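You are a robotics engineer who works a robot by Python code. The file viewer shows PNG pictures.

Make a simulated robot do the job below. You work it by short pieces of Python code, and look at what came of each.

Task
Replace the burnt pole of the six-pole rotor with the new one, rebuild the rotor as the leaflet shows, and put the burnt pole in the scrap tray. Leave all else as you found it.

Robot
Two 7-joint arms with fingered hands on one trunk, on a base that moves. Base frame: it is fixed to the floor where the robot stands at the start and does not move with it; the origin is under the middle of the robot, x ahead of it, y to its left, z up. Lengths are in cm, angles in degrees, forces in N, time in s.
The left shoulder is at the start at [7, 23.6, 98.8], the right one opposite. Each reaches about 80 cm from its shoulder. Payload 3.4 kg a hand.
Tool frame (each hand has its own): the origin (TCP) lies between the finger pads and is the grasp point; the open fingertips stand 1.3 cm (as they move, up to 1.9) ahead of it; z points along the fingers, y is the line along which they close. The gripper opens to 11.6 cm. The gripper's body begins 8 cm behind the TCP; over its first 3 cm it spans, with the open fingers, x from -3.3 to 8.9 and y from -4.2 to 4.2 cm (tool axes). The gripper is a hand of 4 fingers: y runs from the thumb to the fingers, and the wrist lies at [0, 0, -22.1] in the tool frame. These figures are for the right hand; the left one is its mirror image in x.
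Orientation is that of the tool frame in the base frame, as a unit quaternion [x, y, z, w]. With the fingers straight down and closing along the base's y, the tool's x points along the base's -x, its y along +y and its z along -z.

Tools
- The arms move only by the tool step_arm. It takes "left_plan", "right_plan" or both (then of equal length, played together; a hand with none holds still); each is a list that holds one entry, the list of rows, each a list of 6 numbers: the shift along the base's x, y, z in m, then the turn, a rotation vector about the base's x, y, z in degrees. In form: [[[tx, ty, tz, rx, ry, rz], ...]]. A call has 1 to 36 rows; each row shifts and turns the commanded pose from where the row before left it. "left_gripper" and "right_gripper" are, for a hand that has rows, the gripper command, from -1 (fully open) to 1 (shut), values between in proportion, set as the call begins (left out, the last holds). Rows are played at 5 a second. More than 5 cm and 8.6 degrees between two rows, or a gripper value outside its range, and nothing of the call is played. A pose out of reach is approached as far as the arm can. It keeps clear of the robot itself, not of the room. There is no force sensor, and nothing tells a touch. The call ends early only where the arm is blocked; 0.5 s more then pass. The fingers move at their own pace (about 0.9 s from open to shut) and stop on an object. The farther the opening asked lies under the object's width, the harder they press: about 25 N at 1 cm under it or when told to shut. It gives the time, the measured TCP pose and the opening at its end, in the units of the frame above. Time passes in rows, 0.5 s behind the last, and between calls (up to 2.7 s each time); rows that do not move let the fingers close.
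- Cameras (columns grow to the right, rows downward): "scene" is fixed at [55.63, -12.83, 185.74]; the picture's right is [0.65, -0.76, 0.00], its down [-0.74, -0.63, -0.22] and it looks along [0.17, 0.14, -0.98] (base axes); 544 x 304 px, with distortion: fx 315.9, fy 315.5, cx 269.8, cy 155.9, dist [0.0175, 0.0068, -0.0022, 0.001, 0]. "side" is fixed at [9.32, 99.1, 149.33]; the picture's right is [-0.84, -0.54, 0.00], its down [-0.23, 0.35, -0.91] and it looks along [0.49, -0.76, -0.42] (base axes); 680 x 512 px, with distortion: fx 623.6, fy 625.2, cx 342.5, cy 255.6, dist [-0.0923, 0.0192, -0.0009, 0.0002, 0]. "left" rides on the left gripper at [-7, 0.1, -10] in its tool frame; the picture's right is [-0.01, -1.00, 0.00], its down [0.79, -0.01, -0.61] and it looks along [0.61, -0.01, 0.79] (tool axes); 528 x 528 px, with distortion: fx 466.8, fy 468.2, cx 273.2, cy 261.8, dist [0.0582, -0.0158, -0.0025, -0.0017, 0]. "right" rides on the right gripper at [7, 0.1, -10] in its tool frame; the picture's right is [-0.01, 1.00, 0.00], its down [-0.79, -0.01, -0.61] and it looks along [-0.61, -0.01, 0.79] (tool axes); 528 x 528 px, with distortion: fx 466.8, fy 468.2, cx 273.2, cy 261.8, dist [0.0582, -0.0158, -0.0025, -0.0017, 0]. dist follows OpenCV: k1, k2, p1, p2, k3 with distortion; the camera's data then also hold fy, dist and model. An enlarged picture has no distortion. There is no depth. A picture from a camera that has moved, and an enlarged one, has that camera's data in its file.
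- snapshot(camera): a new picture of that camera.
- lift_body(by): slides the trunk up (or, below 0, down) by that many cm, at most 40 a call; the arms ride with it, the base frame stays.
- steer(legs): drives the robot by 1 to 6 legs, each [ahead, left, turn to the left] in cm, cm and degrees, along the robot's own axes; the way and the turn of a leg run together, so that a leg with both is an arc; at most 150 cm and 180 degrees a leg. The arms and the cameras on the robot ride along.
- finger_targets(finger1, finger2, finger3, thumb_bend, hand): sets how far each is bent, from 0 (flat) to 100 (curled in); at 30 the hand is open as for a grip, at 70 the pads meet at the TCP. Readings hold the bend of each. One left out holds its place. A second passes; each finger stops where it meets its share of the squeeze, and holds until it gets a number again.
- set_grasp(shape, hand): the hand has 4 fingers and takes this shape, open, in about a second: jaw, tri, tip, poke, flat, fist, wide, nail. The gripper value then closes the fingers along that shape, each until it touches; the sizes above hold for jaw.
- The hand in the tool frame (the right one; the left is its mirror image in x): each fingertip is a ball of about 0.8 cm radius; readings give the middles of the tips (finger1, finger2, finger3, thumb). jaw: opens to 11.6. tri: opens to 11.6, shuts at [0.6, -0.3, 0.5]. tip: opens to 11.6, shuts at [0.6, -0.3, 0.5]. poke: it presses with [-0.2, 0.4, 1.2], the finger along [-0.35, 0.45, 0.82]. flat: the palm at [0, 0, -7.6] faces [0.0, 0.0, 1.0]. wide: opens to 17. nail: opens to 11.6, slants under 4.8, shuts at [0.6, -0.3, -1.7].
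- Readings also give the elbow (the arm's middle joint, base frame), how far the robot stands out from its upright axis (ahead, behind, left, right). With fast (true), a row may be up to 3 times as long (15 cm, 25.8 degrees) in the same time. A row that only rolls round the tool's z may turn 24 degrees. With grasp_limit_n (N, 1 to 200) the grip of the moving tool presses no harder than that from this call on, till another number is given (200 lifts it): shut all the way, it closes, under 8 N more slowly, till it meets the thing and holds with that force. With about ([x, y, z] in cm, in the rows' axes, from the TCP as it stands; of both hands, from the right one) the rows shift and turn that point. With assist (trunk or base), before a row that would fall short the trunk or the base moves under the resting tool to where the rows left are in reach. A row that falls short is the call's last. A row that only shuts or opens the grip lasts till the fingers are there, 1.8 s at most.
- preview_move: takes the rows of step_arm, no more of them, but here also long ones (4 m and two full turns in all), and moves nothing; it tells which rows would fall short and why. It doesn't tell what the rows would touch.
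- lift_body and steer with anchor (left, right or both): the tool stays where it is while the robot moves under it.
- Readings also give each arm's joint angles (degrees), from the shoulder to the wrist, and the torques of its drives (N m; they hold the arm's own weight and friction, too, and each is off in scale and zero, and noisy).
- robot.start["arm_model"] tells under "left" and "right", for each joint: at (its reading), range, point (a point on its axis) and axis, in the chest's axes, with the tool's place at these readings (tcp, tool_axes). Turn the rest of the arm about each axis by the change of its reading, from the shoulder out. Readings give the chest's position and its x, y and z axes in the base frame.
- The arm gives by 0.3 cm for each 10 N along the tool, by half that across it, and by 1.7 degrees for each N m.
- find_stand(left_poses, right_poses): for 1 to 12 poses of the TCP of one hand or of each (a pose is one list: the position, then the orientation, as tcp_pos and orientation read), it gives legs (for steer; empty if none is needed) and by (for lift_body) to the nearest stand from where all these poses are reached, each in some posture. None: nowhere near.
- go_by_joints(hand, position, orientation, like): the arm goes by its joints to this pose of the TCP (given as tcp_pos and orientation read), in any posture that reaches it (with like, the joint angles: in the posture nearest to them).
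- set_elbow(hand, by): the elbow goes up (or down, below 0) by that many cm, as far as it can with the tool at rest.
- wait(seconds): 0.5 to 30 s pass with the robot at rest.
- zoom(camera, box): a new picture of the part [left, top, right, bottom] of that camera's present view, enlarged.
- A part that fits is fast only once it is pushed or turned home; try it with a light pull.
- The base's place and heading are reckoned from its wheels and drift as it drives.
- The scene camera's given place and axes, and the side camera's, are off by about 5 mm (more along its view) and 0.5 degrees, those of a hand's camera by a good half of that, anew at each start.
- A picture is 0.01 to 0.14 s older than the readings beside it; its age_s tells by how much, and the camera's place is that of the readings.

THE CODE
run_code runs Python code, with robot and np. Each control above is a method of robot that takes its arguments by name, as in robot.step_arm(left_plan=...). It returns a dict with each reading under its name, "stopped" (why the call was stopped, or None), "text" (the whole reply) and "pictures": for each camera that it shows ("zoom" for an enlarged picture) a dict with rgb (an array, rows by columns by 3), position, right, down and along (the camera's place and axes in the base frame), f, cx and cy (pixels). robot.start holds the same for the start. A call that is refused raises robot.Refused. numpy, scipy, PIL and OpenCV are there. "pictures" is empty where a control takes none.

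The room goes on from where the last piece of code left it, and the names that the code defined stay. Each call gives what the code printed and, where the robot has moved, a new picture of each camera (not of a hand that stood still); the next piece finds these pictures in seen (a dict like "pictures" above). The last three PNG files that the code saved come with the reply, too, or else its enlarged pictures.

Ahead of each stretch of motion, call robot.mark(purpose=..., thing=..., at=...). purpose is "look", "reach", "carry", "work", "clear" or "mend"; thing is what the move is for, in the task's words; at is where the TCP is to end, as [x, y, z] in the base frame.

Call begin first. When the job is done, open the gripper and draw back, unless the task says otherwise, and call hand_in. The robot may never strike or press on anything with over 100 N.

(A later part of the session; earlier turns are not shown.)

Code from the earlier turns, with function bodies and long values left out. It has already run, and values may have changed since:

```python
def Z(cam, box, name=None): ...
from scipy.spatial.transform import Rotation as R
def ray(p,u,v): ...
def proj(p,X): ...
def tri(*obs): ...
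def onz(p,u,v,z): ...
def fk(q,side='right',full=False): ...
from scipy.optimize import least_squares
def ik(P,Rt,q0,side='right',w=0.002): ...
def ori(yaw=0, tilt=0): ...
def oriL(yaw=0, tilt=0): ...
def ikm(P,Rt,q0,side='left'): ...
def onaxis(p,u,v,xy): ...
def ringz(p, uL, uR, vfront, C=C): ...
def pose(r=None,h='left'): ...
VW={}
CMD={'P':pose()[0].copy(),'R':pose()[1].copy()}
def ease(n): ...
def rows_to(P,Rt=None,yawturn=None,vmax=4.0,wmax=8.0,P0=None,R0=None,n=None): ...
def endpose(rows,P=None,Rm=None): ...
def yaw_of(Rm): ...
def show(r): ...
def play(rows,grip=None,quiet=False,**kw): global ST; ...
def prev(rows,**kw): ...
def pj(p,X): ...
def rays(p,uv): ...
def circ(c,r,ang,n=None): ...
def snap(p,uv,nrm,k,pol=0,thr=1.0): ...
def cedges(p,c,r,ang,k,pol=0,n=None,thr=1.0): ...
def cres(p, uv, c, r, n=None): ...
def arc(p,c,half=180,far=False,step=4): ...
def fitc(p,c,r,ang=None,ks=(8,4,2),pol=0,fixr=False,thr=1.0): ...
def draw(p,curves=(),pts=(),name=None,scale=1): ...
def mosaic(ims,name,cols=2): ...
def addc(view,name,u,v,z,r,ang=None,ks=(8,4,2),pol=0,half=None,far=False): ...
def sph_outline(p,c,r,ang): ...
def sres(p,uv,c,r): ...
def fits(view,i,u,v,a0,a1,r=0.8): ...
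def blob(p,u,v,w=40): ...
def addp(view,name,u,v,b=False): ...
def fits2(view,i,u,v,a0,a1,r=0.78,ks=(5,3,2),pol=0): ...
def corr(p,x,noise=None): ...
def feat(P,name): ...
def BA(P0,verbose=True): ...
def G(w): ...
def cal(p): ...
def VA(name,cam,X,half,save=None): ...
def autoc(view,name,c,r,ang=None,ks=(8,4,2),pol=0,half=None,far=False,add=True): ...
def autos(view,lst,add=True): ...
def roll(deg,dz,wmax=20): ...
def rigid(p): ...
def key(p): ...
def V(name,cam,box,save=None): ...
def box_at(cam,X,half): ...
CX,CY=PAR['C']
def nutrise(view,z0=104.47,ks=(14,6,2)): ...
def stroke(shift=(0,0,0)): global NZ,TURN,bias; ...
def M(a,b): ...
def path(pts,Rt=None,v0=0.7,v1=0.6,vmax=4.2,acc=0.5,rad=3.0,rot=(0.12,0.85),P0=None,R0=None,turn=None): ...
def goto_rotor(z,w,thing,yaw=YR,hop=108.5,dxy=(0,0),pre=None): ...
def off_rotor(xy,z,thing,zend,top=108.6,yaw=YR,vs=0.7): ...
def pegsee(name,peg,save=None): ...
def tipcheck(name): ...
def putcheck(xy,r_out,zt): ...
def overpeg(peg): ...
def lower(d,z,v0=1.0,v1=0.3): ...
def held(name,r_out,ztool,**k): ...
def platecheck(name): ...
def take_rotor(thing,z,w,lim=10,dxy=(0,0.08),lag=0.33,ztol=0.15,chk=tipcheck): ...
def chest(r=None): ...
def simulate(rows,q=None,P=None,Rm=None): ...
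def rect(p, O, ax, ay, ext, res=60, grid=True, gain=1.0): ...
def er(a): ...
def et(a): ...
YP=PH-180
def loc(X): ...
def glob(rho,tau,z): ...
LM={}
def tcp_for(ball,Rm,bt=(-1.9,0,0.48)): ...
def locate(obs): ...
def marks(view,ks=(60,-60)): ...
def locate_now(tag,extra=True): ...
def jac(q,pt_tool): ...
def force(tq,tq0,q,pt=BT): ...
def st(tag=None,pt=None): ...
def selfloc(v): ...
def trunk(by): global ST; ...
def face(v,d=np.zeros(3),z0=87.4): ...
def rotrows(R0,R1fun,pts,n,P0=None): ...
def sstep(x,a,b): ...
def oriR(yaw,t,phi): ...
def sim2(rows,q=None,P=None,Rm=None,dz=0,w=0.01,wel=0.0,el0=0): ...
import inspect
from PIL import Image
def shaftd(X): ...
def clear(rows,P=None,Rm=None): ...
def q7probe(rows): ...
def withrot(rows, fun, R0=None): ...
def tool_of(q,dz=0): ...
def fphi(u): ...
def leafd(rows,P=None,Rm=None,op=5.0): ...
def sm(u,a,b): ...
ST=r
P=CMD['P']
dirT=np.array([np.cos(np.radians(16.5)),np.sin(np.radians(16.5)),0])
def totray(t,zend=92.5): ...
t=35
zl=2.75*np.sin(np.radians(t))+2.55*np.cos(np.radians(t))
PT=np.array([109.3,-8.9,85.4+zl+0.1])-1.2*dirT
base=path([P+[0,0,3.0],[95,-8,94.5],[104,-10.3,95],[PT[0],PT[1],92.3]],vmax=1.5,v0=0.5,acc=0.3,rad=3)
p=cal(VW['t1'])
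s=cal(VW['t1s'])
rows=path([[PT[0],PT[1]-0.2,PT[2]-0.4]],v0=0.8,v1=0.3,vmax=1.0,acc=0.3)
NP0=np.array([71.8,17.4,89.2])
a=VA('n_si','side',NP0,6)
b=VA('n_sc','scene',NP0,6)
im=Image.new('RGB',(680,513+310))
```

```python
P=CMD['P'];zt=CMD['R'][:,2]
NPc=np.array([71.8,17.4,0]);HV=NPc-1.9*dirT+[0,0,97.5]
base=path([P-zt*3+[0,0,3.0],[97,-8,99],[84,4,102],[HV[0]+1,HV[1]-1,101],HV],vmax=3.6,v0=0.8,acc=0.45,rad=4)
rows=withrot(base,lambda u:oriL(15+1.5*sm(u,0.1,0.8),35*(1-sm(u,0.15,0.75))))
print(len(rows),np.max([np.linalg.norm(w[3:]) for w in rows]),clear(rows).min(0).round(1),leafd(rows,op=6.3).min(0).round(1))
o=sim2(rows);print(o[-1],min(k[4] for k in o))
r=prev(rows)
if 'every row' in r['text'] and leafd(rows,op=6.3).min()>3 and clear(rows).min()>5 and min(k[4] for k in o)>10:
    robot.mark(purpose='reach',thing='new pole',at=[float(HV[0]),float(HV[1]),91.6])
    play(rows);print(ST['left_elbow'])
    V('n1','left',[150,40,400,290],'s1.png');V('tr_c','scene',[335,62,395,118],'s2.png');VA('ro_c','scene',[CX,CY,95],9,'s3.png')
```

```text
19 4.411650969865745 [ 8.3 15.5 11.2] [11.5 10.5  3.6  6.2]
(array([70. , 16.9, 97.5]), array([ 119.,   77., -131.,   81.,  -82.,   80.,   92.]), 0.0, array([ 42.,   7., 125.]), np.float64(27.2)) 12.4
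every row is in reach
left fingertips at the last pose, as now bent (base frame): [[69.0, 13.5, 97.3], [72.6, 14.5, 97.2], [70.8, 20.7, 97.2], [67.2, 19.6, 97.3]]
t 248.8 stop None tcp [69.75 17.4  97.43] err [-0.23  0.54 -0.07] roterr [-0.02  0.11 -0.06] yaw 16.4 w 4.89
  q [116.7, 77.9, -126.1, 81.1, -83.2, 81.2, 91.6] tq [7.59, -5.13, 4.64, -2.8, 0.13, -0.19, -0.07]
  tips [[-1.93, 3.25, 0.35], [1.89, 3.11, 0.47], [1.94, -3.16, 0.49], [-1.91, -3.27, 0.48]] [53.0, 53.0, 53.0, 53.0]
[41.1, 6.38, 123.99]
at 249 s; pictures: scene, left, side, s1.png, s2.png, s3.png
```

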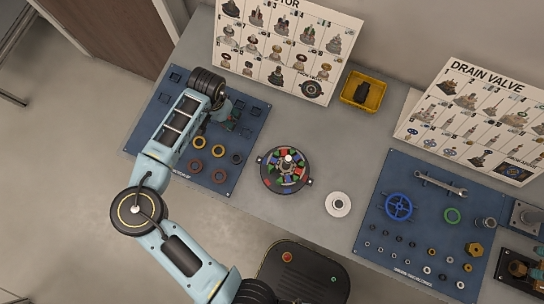

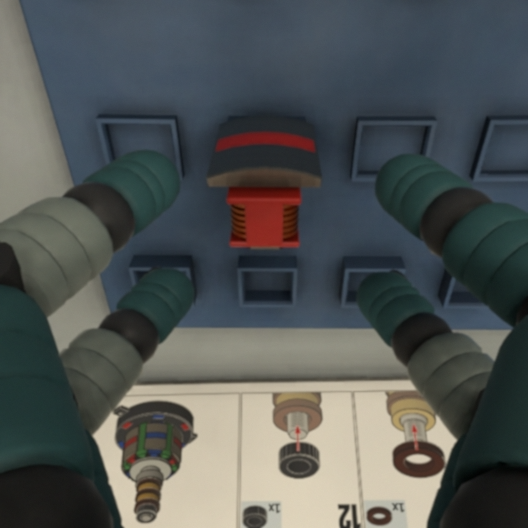

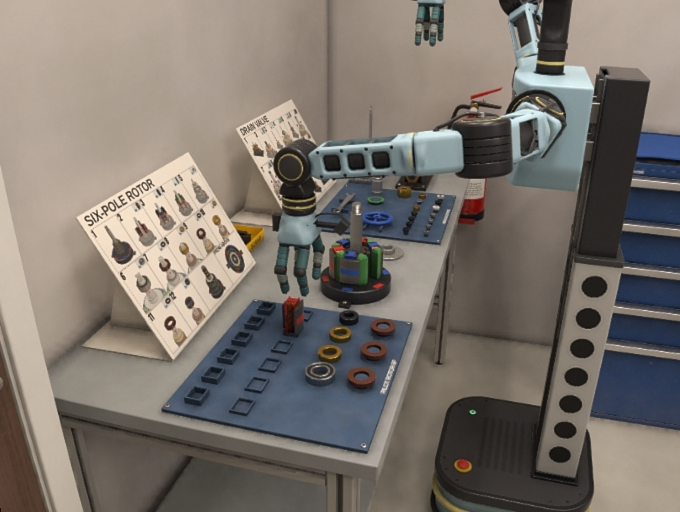

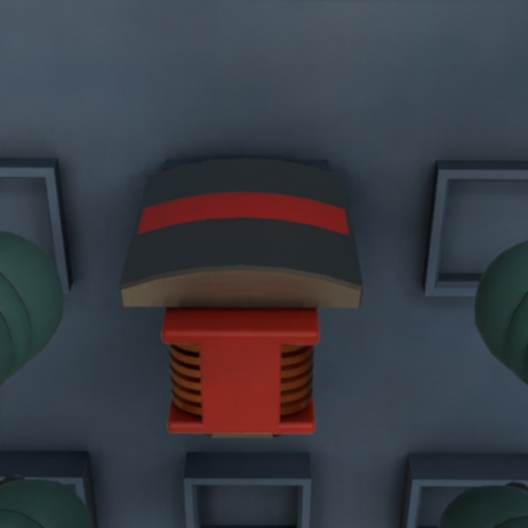

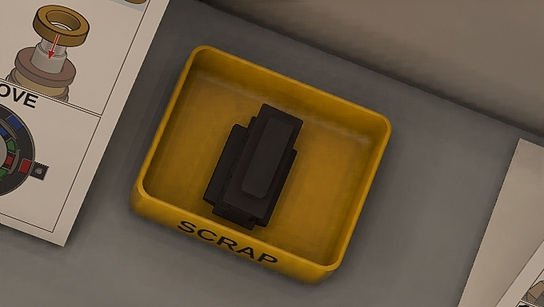

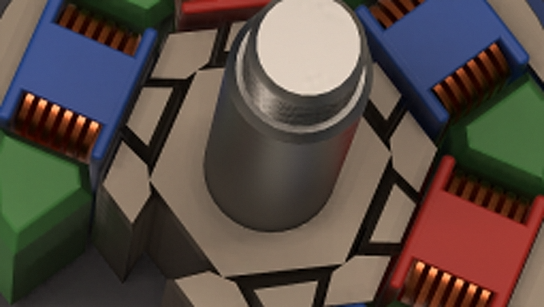

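```python
def up(v,s=2,g=1.0): 
    im=(255*np.clip(v['rgb']/255.*g,0,1)).astype(np.uint8);return Image.fromarray(im).resize((im.shape[1]*s,im.shape[0]*s),Image.BICUBIC)
v=V('n2','left',[195,110,335,250+5]);up(v,2,1.3).save('s1.png')
v=VA('n2s','side',[71.8,17.4,89.5],9);up(v,1,1.3).save('s2.png')
v=VA('slot_c','scene',[CX-2.5,CY+0.6,93],13);up(v,1,1.3).resize((1056,596),Image.BICUBIC).save('s3.png')
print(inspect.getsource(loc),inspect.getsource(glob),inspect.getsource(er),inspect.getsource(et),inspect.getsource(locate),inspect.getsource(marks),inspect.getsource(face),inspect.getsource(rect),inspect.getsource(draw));print(LM)
```

```text
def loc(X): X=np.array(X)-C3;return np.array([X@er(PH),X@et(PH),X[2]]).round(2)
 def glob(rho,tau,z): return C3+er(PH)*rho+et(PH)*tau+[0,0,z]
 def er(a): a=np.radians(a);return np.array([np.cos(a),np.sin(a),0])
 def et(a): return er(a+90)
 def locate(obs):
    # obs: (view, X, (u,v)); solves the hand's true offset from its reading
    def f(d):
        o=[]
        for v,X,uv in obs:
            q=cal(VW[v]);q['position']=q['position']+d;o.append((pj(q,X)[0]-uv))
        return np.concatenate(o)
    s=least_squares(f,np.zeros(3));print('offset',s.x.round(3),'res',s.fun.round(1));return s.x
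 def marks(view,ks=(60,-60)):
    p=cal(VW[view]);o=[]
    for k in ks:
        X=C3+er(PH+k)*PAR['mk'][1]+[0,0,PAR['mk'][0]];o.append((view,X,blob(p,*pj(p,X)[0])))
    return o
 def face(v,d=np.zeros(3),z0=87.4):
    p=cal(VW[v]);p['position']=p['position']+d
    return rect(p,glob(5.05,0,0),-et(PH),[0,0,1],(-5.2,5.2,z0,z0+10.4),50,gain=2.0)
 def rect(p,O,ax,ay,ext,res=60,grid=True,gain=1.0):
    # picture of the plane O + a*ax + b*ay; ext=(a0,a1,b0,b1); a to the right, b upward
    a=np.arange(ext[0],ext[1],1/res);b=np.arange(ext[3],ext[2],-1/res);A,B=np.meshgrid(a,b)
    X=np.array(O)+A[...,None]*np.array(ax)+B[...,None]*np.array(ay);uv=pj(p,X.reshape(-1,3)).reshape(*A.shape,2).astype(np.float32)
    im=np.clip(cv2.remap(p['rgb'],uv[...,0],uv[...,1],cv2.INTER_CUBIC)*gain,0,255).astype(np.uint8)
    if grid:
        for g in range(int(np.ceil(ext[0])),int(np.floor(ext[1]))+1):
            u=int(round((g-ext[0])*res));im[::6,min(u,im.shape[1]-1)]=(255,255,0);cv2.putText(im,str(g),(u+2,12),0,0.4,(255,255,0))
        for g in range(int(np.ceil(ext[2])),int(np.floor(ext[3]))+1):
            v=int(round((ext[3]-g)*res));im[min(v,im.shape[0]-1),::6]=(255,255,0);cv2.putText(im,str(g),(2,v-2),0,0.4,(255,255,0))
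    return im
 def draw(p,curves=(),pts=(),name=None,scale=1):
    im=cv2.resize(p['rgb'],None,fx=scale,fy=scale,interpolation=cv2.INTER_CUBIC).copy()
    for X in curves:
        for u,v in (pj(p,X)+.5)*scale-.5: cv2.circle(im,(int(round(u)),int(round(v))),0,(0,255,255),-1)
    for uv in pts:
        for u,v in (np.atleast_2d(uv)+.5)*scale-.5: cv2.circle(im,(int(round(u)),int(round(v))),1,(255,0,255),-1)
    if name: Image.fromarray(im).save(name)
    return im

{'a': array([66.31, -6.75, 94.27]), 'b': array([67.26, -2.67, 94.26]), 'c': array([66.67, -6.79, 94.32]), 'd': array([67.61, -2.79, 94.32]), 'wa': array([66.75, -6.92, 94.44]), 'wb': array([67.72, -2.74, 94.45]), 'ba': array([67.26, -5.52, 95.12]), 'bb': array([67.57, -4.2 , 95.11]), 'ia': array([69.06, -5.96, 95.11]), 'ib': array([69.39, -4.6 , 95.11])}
at 249 s; pictures: s1.png, s2.png, s3.png
```

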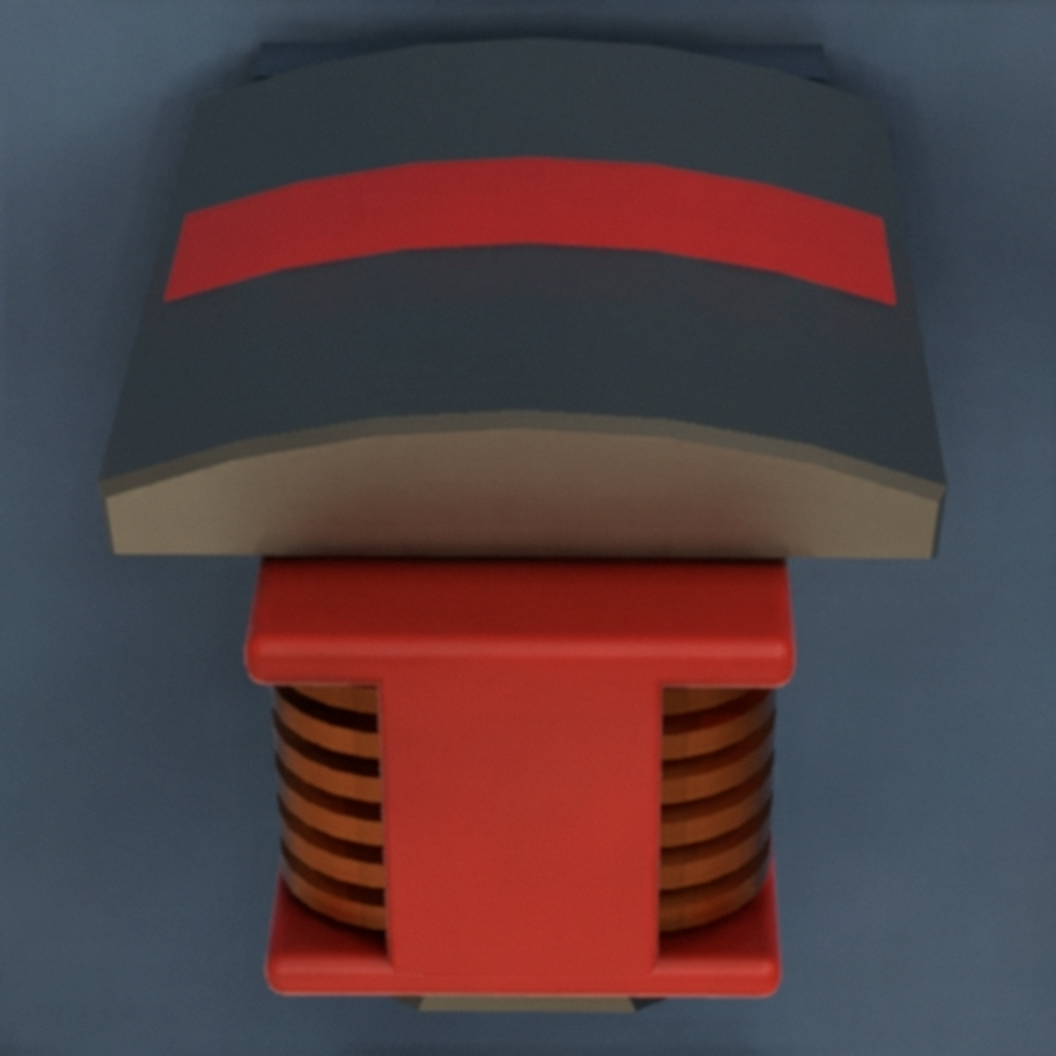

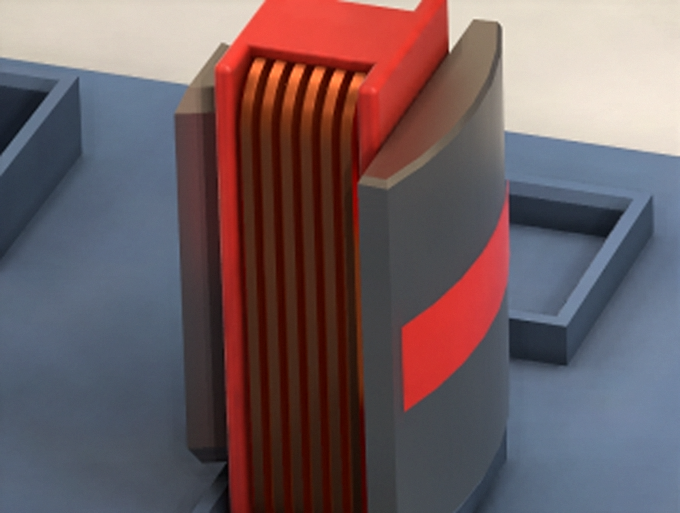

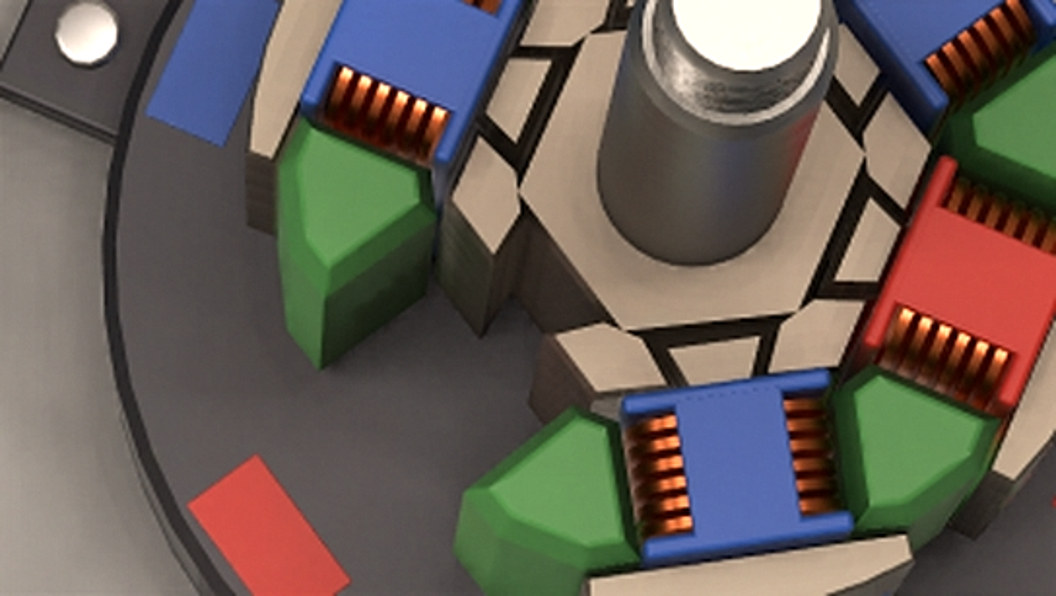

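```python
p=cal(VW['n2']);s=cal(VW['n2s'])
h=lambda u,v:((u+.5)/2-.5,(v+.5)/2-.5)
F={'shoeR':((936,558),(361,177)),'shoeL':((114,554),(474,20)),'strTR':((896,306),(402,327)),'strBR':((883,218),(405,411)),'dovR':((636,1012),(188,88)),'dovL':((417,1011),(222,43)),'flR':((780,997),(217,65)),'foR':((795,649),(381,90))}
X={k:tri((p,*h(*a)),(s,*b)) for k,(a,b) in F.items()}
for k in X: print(k,X[k])
zs=X['shoeR'][0][2]*.5+X['shoeL'][0][2]*.5
SL,SR=onz(p,*h(114,554),zs),onz(p,*h(936,558),zs);d=SR-SL;yaw=np.degrees(np.arctan2(d[1],d[0]))-90;print('shoe',SL,SR,np.linalg.norm(d),yaw)
for zt in (92.55,92.65):
    c=np.array([onz(p,*h(*uv),zt) for uv in[(268,994),(780,997),(795,649),(247,645)]]);print(zt,c.mean(0),np.linalg.norm(c[0]-c[1]),np.linalg.norm(c[2]-c[3]),np.linalg.norm(c[1]-c[2]),np.degrees(np.arctan2(*(c[1]-c[0]+c[2]-c[3])[[1,0]]))-90)
# slot from the scene camera
sc=cal(VW['slot_c']);k=544/1056
g=lambda u,v,z:loc(onz(sc,(u+.5)*k-.5,(v+.5)*k-.5,z))
hexc=np.array([g(*uv,94.25) for uv in[(520,193),(622,329),(798,311),(864,153),(588,38)]]);print('hex',hexc)
print('lips',[g(*uv,94.25) for uv in[(497,254),(452,195),(553,333),(594,393),(606,323),(520,215)]])
print('wedge L top',[g(*uv,95.05) for uv in[(330,264),(417,203),(418,172),(308,125),(295,180)]])
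print('wedge R top',[g(*uv,95.05) for uv in[(478,492),(577,420),(607,430),(613,545),(525,540)]])
print('wedge L foot',g(322,367,88.1),g(430,290,88.1),'lip foot',g(483,336,88.1))
```

```text
shoeR (array([70.13, 19.14, 91.97]), [0.02, 0.02])
shoeL (array([71.3 , 15.2 , 91.99]), [0.02, 0.02])
strTR (array([69.75, 18.93, 89.89]), [0.02, 0.02])
strBR (array([69.74, 18.93, 88.71]), [0.03, 0.03])
dovR (array([73.22, 18.54, 91.98]), [0.02, 0.02])
dovL (array([73.57, 17.39, 91.98]), [0.02, 0.02])
flR (array([72.36, 19.04, 92.8 ]), [0.02, 0.02])
foR (array([70.36, 18.44, 92.8 ]), [0.05, 0.05])
shoe [71.33 15.21 91.98] [70.14 19.14 91.98] 4.106214801980042 16.846258974252336
92.55 [71.9275 17.5225 92.55  ] 2.6953292934259387 2.6828715958837845 2.0880613017821097 16.75026450502554
92.65 [71.8675 17.5075 92.65  ] 2.6828715958837828 2.6704306768759234 2.078485025204665 16.606980578617012
hex [[ 1.990e+00 -1.030e+00  9.425e+01]
 [ 2.000e+00  1.170e+00  9.425e+01]
 [ 3.000e-02  2.310e+00  9.425e+01]
 [-1.910e+00  1.170e+00  9.425e+01]
 [ 7.000e-02 -2.160e+00  9.425e+01]]
lips [array([ 2.72, -0.57, 94.25]), array([ 2.72, -1.53, 94.25]), array([ 2.75,  0.69, 94.25]), array([ 2.79,  1.62, 94.25]), array([ 2.11,  0.99, 94.25]), array([ 2.17, -0.8 , 94.25])]
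wedge L top [array([ 4.62, -1.63, 95.05]), array([ 3.25, -1.6 , 95.05]), array([ 3.  , -1.92, 95.05]), array([ 3.77, -3.25, 95.05]), array([ 4.33, -2.76, 95.05])]
wedge R top [array([ 4.84,  1.85, 95.05]), array([ 3.28,  1.85, 95.05]), array([ 3.04,  2.18, 95.05]), array([ 3.87,  3.4 , 95.05]), array([ 4.72,  2.69, 95.05])]
wedge L foot [ 4.77 -1.48 88.1 ] [ 2.94 -1.47 88.1 ] lip foot [ 2.73 -0.52 88.1 ]
at 249 s; pictures: none, as the robot has not moved
```

```python
YN=16.7;dN=np.array([np.cos(np.radians(YN)),np.sin(np.radians(YN)),0]);tN=np.array([-dN[1],dN[0],0])
NB=np.array([71.78,17.485,92.8])
TG=NB-1.9*dN+[0,0,-1.5+0.46]
rows=path([TG+[0.15,-0.25,1.3]],Rt=oriL(YN,0),v0=0.8,v1=0.6,vmax=1.5,acc=0.4)
robot.mark(purpose='reach',thing='new pole',at=[float(x) for x in TG])
play(rows)
e=np.array(ST['left_tcp_pos'])-TG;print('off',(e@dN).round(2),(e@tN).round(2),e[2].round(2))
v=V('n3','left',[150,100,400,350]);up(v,2,1.3).save('s1.png')
```

```text
t 250.3 stop None tcp [70.06 16.95 93.06] err [-0.05  0.26  0.  ] roterr [0.23 0.03 0.21] yaw 16.9 w 4.89
  q [110.7, 76.3, -127.2, 80.3, -82.5, 73.9, 92.6] tq [7.75, -3.67, 4.91, -2.91, 0.01, -0.19, -0.14]
  tips [[-1.93, 3.25, 0.35], [1.89, 3.11, 0.47], [1.94, -3.16, 0.49], [-1.91, -3.27, 0.48]] [53.0, 53.0, 53.0, 53.0]
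off 0.1 -0.02 1.3
at 250 s; pictures: scene, left, side, s1.png
```

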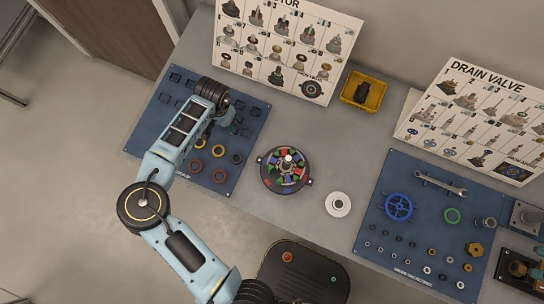

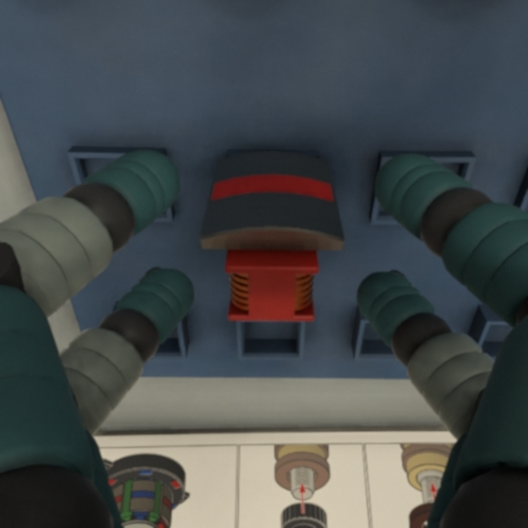

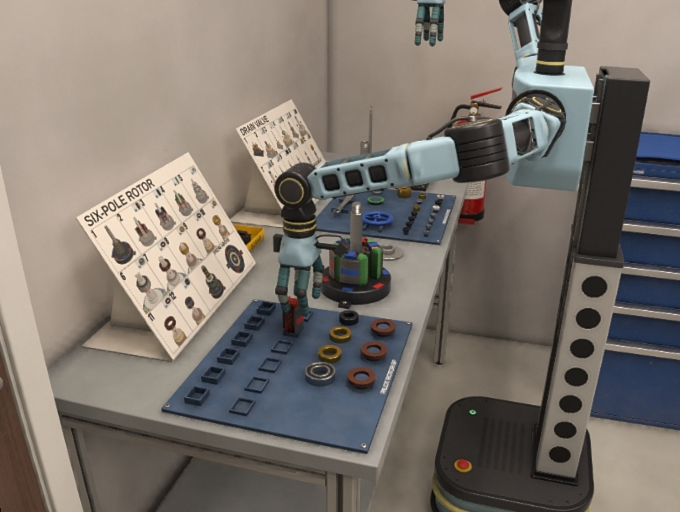

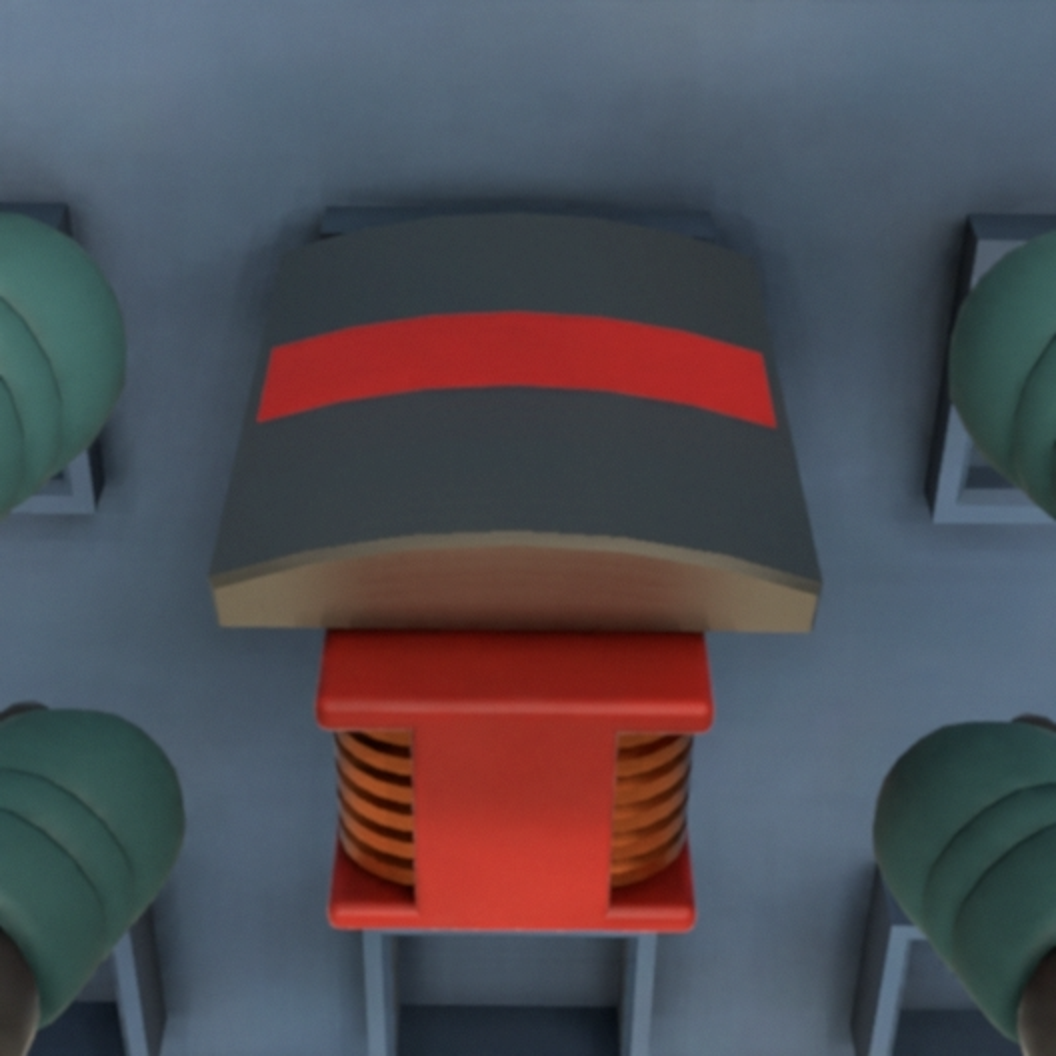

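```python
PM={'shoeL':(-1.09,-2.05,-0.82),'shoeR':(-1.09,2.05,-0.82),'strTL':(-1.51,-1.96,-2.91),'strTR':(-1.51,1.96,-2.91),'strBL':(-1.51,-1.96,-4.09),'strBR':(-1.51,1.96,-4.09),
    'flL':(1.02,-1.32,0),'flR':(1.02,1.32,0),'foL':(-1.03,-1.32,0),'foR':(-1.03,1.32,0),'dovL':(1.69,-.6,-.82),'dovR':(1.69,.6,-.82),'strTM':(-1.87,0,-2.91),'strBM':(-1.87,0,-4.09)}
def polefit(obs,X0,yaw,fixrot=False,quiet=False):
    # obs: (view, key, (u,v)) in that view's pixels; returns origin (bobbin top middle) and axes (inward, left, up)
    R0=R.from_euler('z',yaw,degrees=True).as_matrix()
    def f(x):
        Rm=R0@R.from_rotvec(x[3:],degrees=True).as_matrix();o=[]
        for v,k,uv in obs: o.append(pj(cal(VW[v]),X0+x[:3]+Rm@np.array(PM[k]))[0]-uv)
        return np.r_[np.concatenate(o),(100 if fixrot else 0.02)*x[3:]]
    s=least_squares(f,np.zeros(6));Rm=R0@R.from_rotvec(s.x[3:],degrees=True).as_matrix()
    if not quiet: print('origin',(X0+s.x[:3]).round(2),'rot(roll,pitch,yaw)',s.x[3:].round(2),'rms',np.sqrt(np.mean(s.fun[:-3]**2)).round(2))
    return X0+s.x[:3],Rm
def intool(view,O,Rm):
    P,Rt=VW[view]['tool'];return (Rt.T@(O-P)).round(2),R.from_matrix(np.diag([1.,-1,-1])@Rt.T@Rm).as_rotvec(degrees=True).round(2)
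o2=[('n2',k,h(*uv)) for k,uv in dict(shoeL=(114,554),shoeR=(936,558),strTL=(164,303),strTR=(896,306),strBL=(185,214),strBR=(883,218),flL=(268,994),flR=(780,997),foL=(247,645),foR=(795,649),dovL=(417,1011),dovR=(636,1012)).items()]
O,Rp=polefit(o2,NB,YN);print(intool('n2',O,Rp))
o3=[('n3',k,h(*uv)) for k,uv in dict(shoeL=(219,626),shoeR=(811,632),strTL=(257,422),strTR=(776,428),strBL=(272,349),strBR=(762,353),flL=(330,928),flR=(696,931),foL=(317,703),foR=(714,706)).items()]
O,Rp=polefit(o3,NB,YN);print(intool('n3',O,Rp))
O,Rp=polefit(o3,NB,YN,True);it=intool('n3',O,Rp);print(it)
```

```text
origin [71.74 17.48 92.87] rot(roll,pitch,yaw) [-0.28 -0.17 -0.12] rms 0.74
(array([1.9 , 0.44, 4.49]), array([-0.3 , -0.33,  0.09]))
origin [71.77 17.38 92.83] rot(roll,pitch,yaw) [-0.11 -0.37 -0.04] rms 0.9
(array([1.71, 0.12, 0.33]), array([-0.41, -0.32, -0.21]))
origin [71.79 17.39 92.81] rot(roll,pitch,yaw) [-0. -0.  0.] rms 0.97
(array([1.73, 0.12, 0.35]), array([-0.3 ,  0.05, -0.18]))
at 250 s; pictures: none, as the robot has not moved
```

```python
Pt=CMD['P']-0.2*dN-0.1*tN+[0,0,-1.5]
play(path([Pt],v0=0.5,v1=0.4,vmax=0.7))
play([[0]*6],grip=1,grasp_limit_n=25)
tqa=np.array(ST['left_joint torques'])
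v=V('n4','left',[150,100,400,350]);up(v,2,1.3).save('s1.png');v=V('n4s','side',[253,265,333,345]);up(v,1,1.3).save('s2.png')
```

```text
t 251.3 stop None tcp [69.99 16.74 91.73] err [0.04 0.2  0.17] roterr [0.23 0.03 0.21] yaw 16.9 w 4.89
  q [108.6, 76.0, -127.6, 80.4, -82.4, 71.5, 92.9] tq [7.61, -3.03, 4.4, -2.86, 0.02, -0.23, -0.12]
  tips [[-1.93, 3.25, 0.35], [1.89, 3.11, 0.47], [1.94, -3.16, 0.49], [-1.91, -3.27, 0.48]] [53.0, 53.0, 53.0, 53.0]
t 256.4 stop None tcp [69.98 16.74 91.68] err [0.03 0.2  0.12] roterr [0.23 0.03 0.21] yaw 16.9 w 0.98
  q [108.6, 76.0, -127.6, 80.4, -82.4, 71.5, 92.9] tq [8.66, -3.56, 4.79, -3.2, -0.02, -0.17, -0.12]
  tips [[-1.89, 0.66, 0.32], [1.85, 1.63, 0.48], [1.87, -1.86, 0.43], [-1.81, -0.33, 0.2]] [71.0, 64.0, 62.0, 75.0]
at 257 s; pictures: scene, left, side, s1.png, s2.png
```

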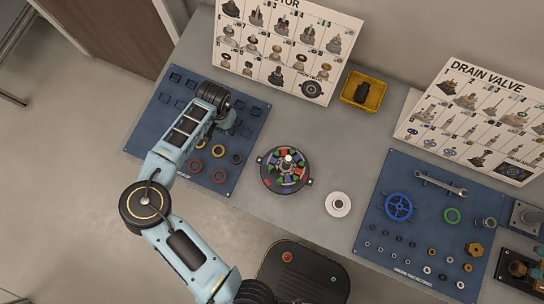

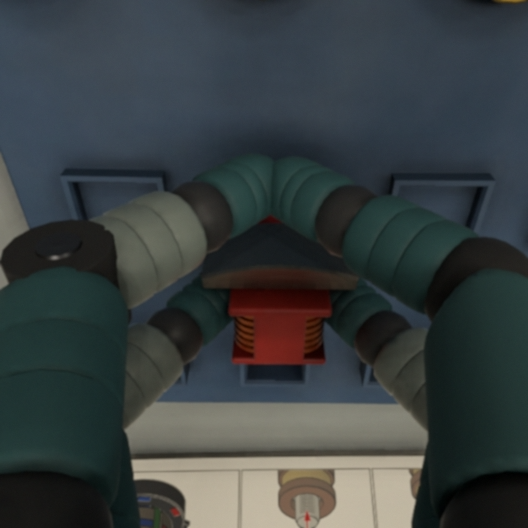

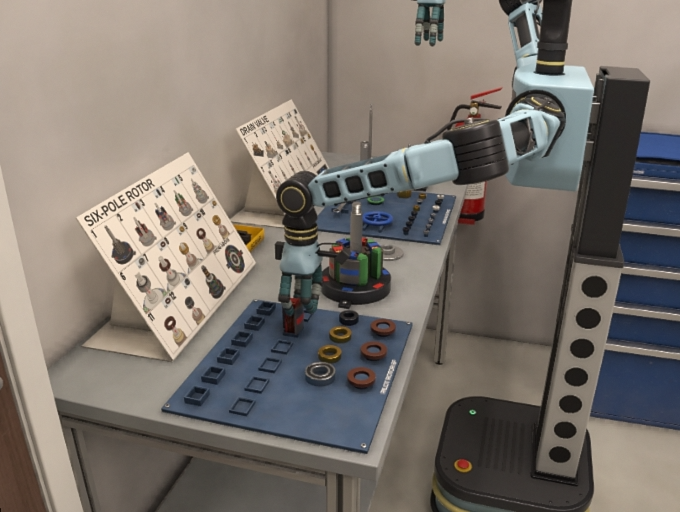

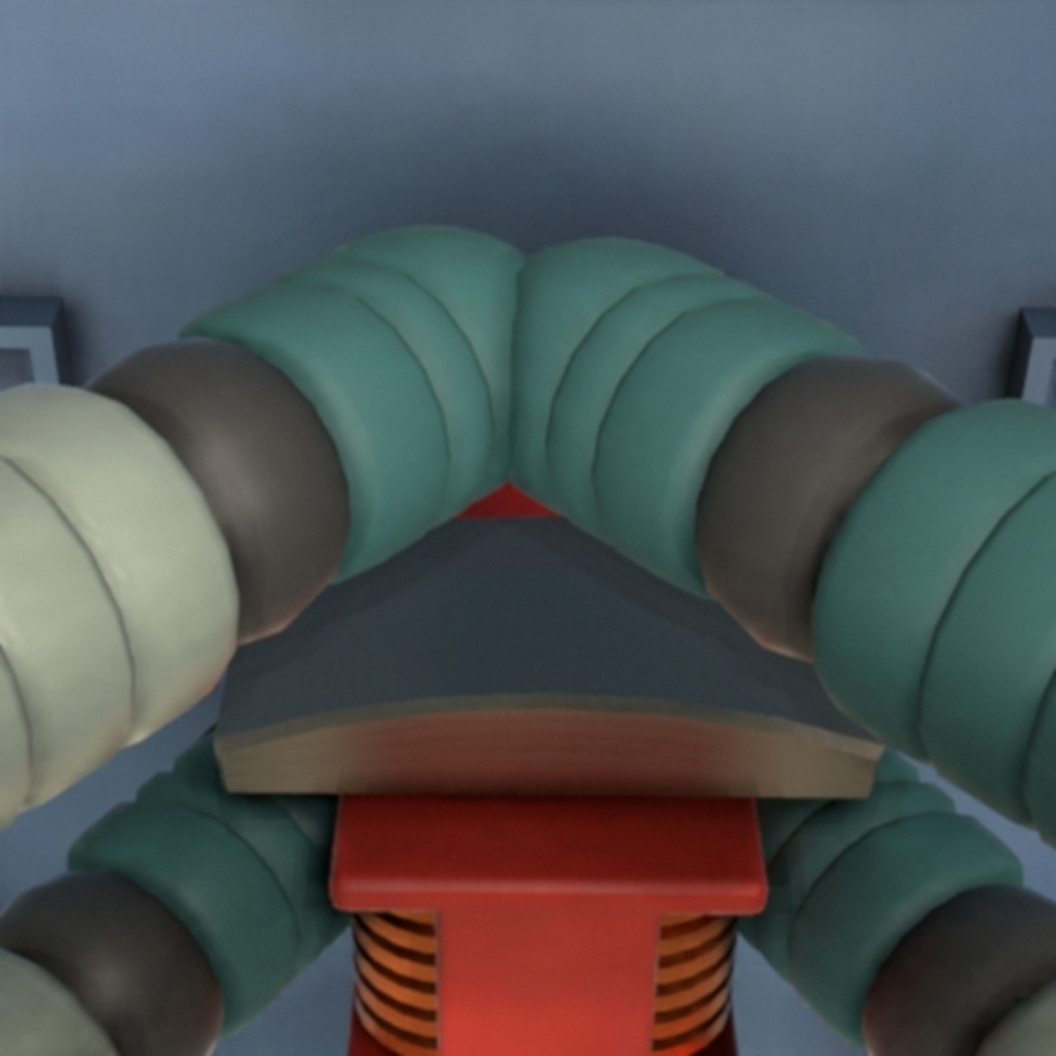

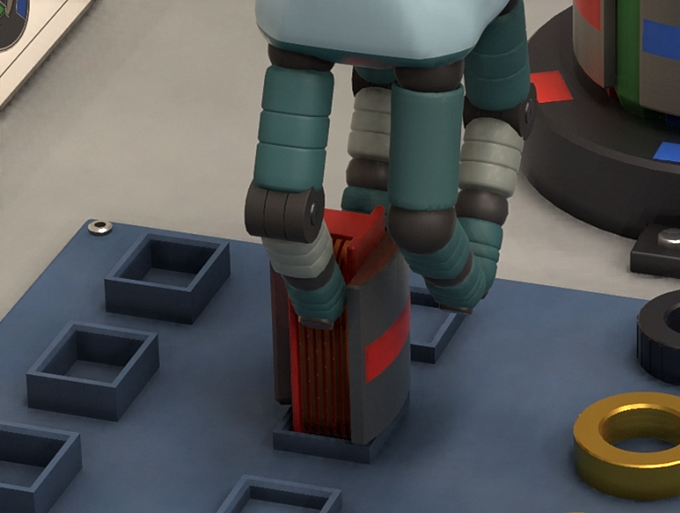

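```python
BOXP=[180,190,380,390]
v0=V('n5','left',BOXP)
robot.mark(purpose='carry',thing='new pole',at=[float(x) for x in glob(5.9,0,97.0)])
play(path([CMD['P']+[0,0,2.5]],v0=0.4,v1=0.6,vmax=0.9,acc=0.3))
v=V('n6','left',BOXP)
Image.fromarray(np.hstack([v0['rgb'],v['rgb']])).save('s1.png');up(v,2,1.5).save('s3.png')
v=V('n6s','side',[253,265,333,345]);up(v,1,1.3).save('s2.png')
```

```text
t 260.6 stop None tcp [69.73 16.81 94.19] err [-0.22  0.27  0.13] roterr [0.21 0.15 0.21] yaw 16.9 w 0.98
  q [111.5, 77.7, -125.7, 82.0, -83.7, 76.1, 93.3] tq [9.98, -4.05, 6.04, -2.71, -0.01, -0.14, -0.11]
  tips [[-1.89, 0.66, 0.32], [1.85, 1.63, 0.48], [1.87, -1.86, 0.43], [-1.81, -0.33, 0.2]] [71.0, 64.0, 62.0, 75.0]
at 262 s; pictures: scene, left, side, s1.png, s3.png, s2.png
```

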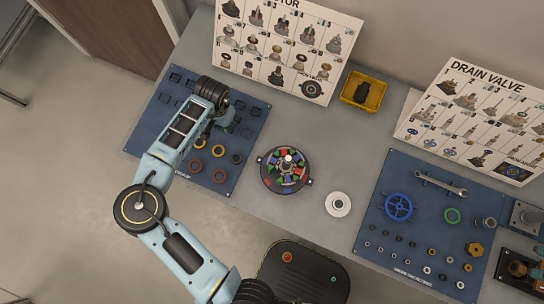

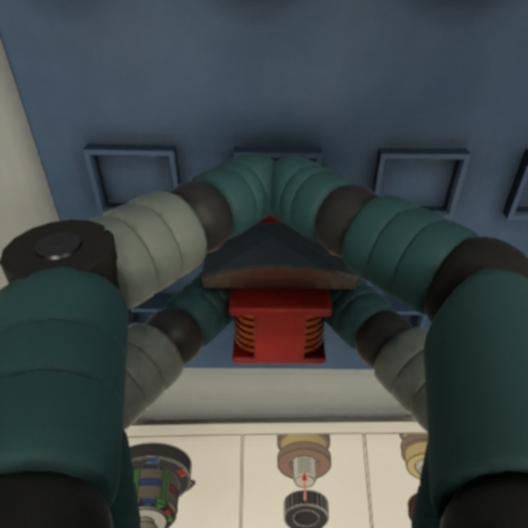

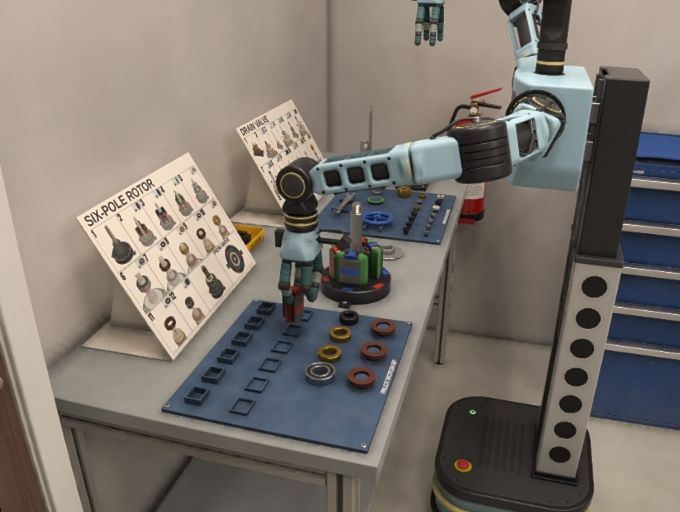

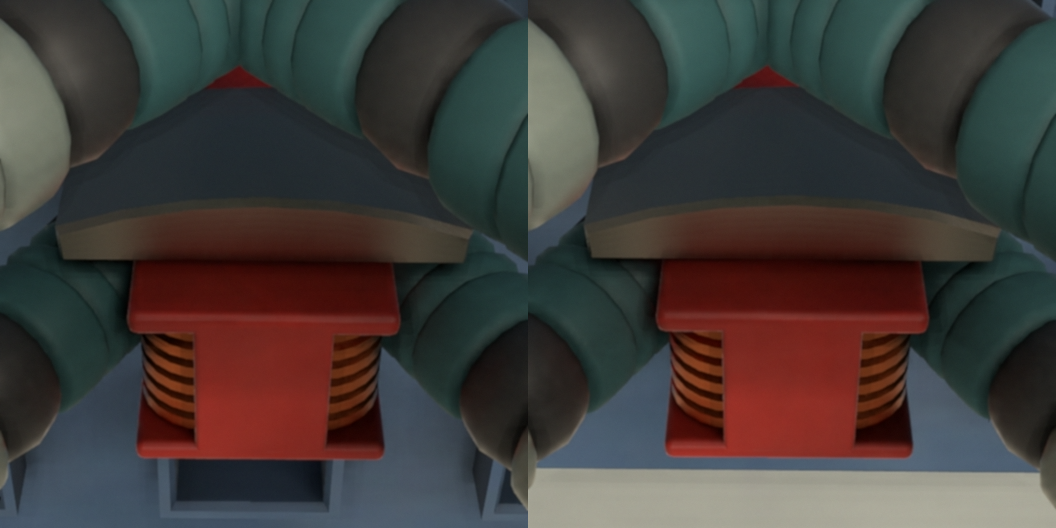

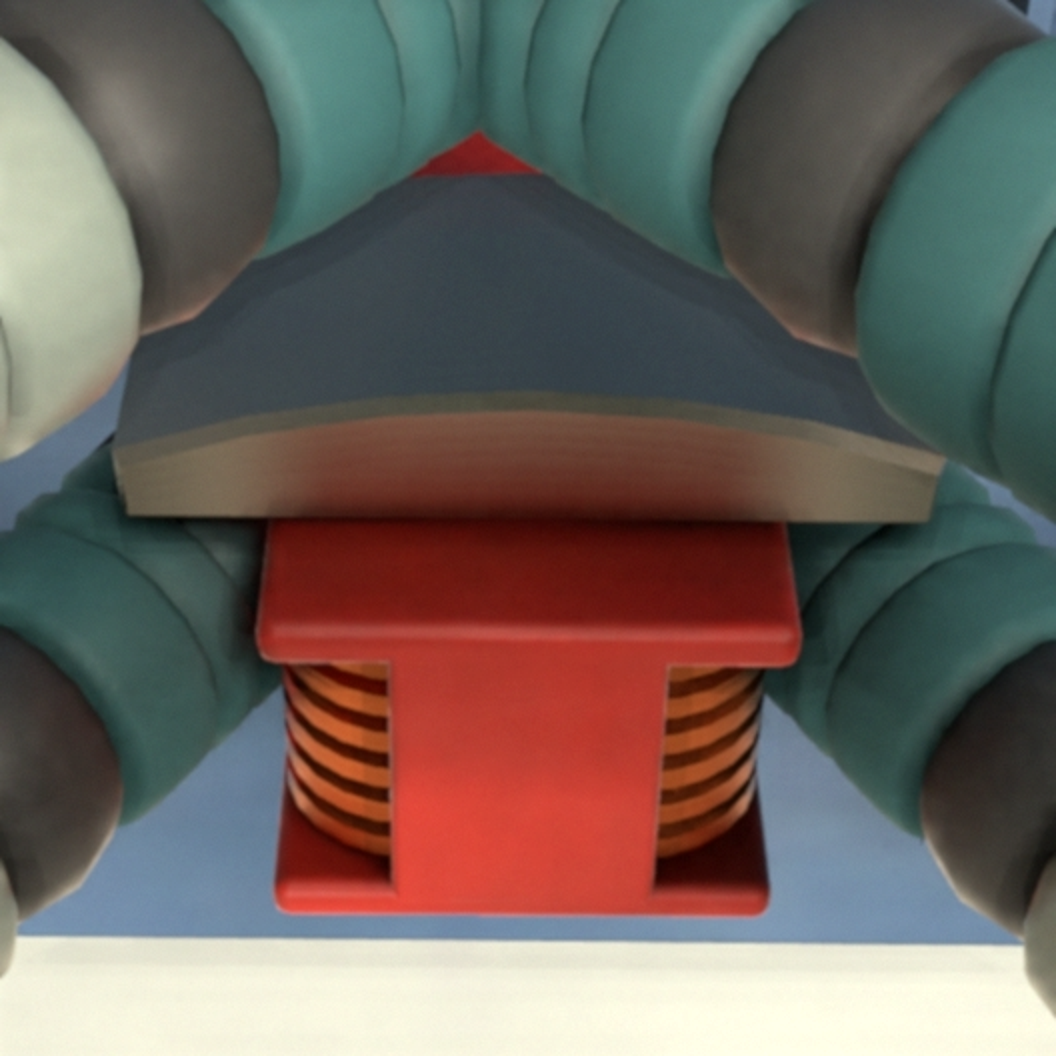

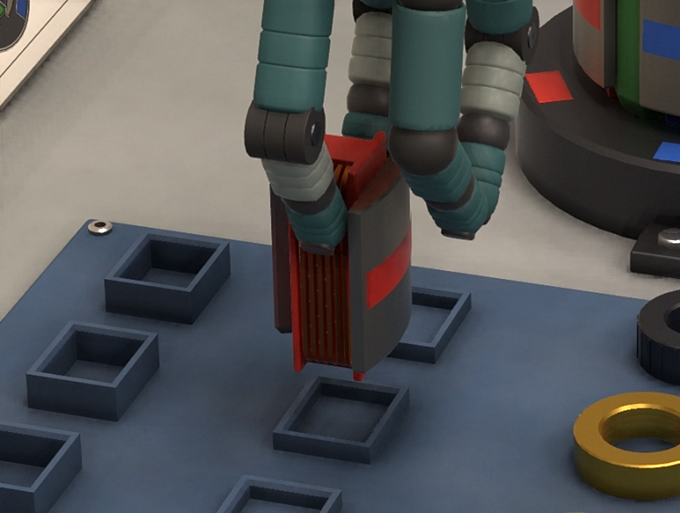

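```python
PM.update(footIR=(1.02,1.32,-6.95),footOR=(-1.03,1.32,-6.95))
oh=dict(shoeL=(127,516),shoeR=(929,522),flL=(275,911),flR=(769,915),foL=(256,630),foR=(802,634))
o6=[('n6',k,h(*uv)) for k,uv in oh.items()]
O,Rp=polefit(o6,NB+[0,0,2.5],YN);print(intool('n6',O,Rp))
o6s=[('n6s',k,uv) for k,uv in dict(footIR=(294,372),footOR=(364,381),strTR=(368,273),strBR=(368,310)).items()]
O,Rp=polefit(o6+o6s,NB+[0,0,2.5],YN);print(intool('n6',O,Rp))
O,Rp=polefit(o6,NB+[0,0,2.5],YN+0.2,True);PIT=intool('n6',O,Rp)[0];print(PIT)
Rr=oriL(YP,0);HOV=glob(4.15,0,103.2)-Rr@PIT;print(HOV,loc(HOV))
P=CMD['P']
rows=path([[69,15.5,101],[64.5,4,103.5],[64.7,-4.2,103.2],HOV],Rt=Rr,v0=0.8,v1=0.4,vmax=2.4,acc=0.3,rad=[3,4,2.0,2],rot=(0.15,0.8))
print(len(rows),clear(rows).min(0).round(1));o=sim2(rows);print(o[-1])
dmin=[];Pq,Rq=CMD['P'].copy(),CMD['R'].copy()
for w in rows:
    Pq,Rq=endpose([w],Pq,Rq);c=Pq+Rq@PIT;dmin.append((round(float(np.hypot(c[0]-CX,c[1]-CY)),1),round(float(c[2]-6.95),1)))
print(dmin)
r=prev(rows)
if 'every row' in r['text'] and all(d>4.05 and (d>10 or z>96.1) for d,z in dmin):
    play(rows)
    v=V('i1','left',BOXP);up(v,2,1.5).save('s3.png');v=V('i1s','side',[335,195,405,275]);up(v,1,1.5).save('s2.png')
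```

```text
origin [71.6  17.4  95.34] rot(roll,pitch,yaw) [-0.01  0.08  0.15] rms 1.0
(array([ 1.93, -0.1 , -1.15]), array([-0.29,  0.01, -0.1 ]))
origin [71.64 17.41 95.29] rot(roll,pitch,yaw) [ 0.35 -0.05  0.41] rms 1.28
(array([ 1.97, -0.1 , -1.11]), array([ 0.06, -0.11,  0.17]))
origin [71.6  17.4  95.34] rot(roll,pitch,yaw) [ 0.  0. -0.] rms 1.01
[ 1.93 -0.1  -1.15]
[ 66.17360091  -4.70537488 102.05      ] [6.0800e+00 1.0000e-01 1.0205e+02]
17 [16.1  8.1  4.7]
(array([ 66.2,  -4.7, 102. ]), array([ 122.,   85., -119.,  129.,  -86.,   91.,  104.]), 0.0, array([ 38.,   7., 123.]), np.float64(20.4))
[(23.1, 89.1), (22.9, 90.3), (22.7, 91.9), (21.9, 93.8), (20.1, 95.2), (18.1, 96.0), (16.1, 96.5), (14.1, 97.0), (12.1, 97.3), (10.2, 97.5), (8.4, 97.6), (7.1, 97.5), (6.2, 97.4), (5.6, 97.2), (5.0, 96.8), (4.5, 96.5), (4.2, 96.2)]
every row is in reach
left fingertips at the last pose, as now bent (base frame): [[64.1, -4.6, 101.9], [67.5, -6.6, 101.8], [68.3, -3.1, 101.8], [64.4, -3.7, 102.0]]
t 267.9 stop None tcp [ 66.09  -4.51 102.09] err [-0.08  0.2   0.04] roterr [ 0.   -0.   -0.04] yaw -13.3 w 0.98
  q [116.7, 86.6, -112.4, 129.6, -86.2, 92.3, 103.8] tq [6.73, -3.63, 5.62, -2.37, 0.07, -0.24, -0.15]
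  tips [[-1.89, 0.66, 0.32], [1.85, 1.63, 0.48], [1.87, -1.86, 0.43], [-1.81, -0.33, 0.2]] [71.0, 64.0, 62.0, 75.0]
at 269 s; pictures: scene, left, side, s3.png, s2.png
```

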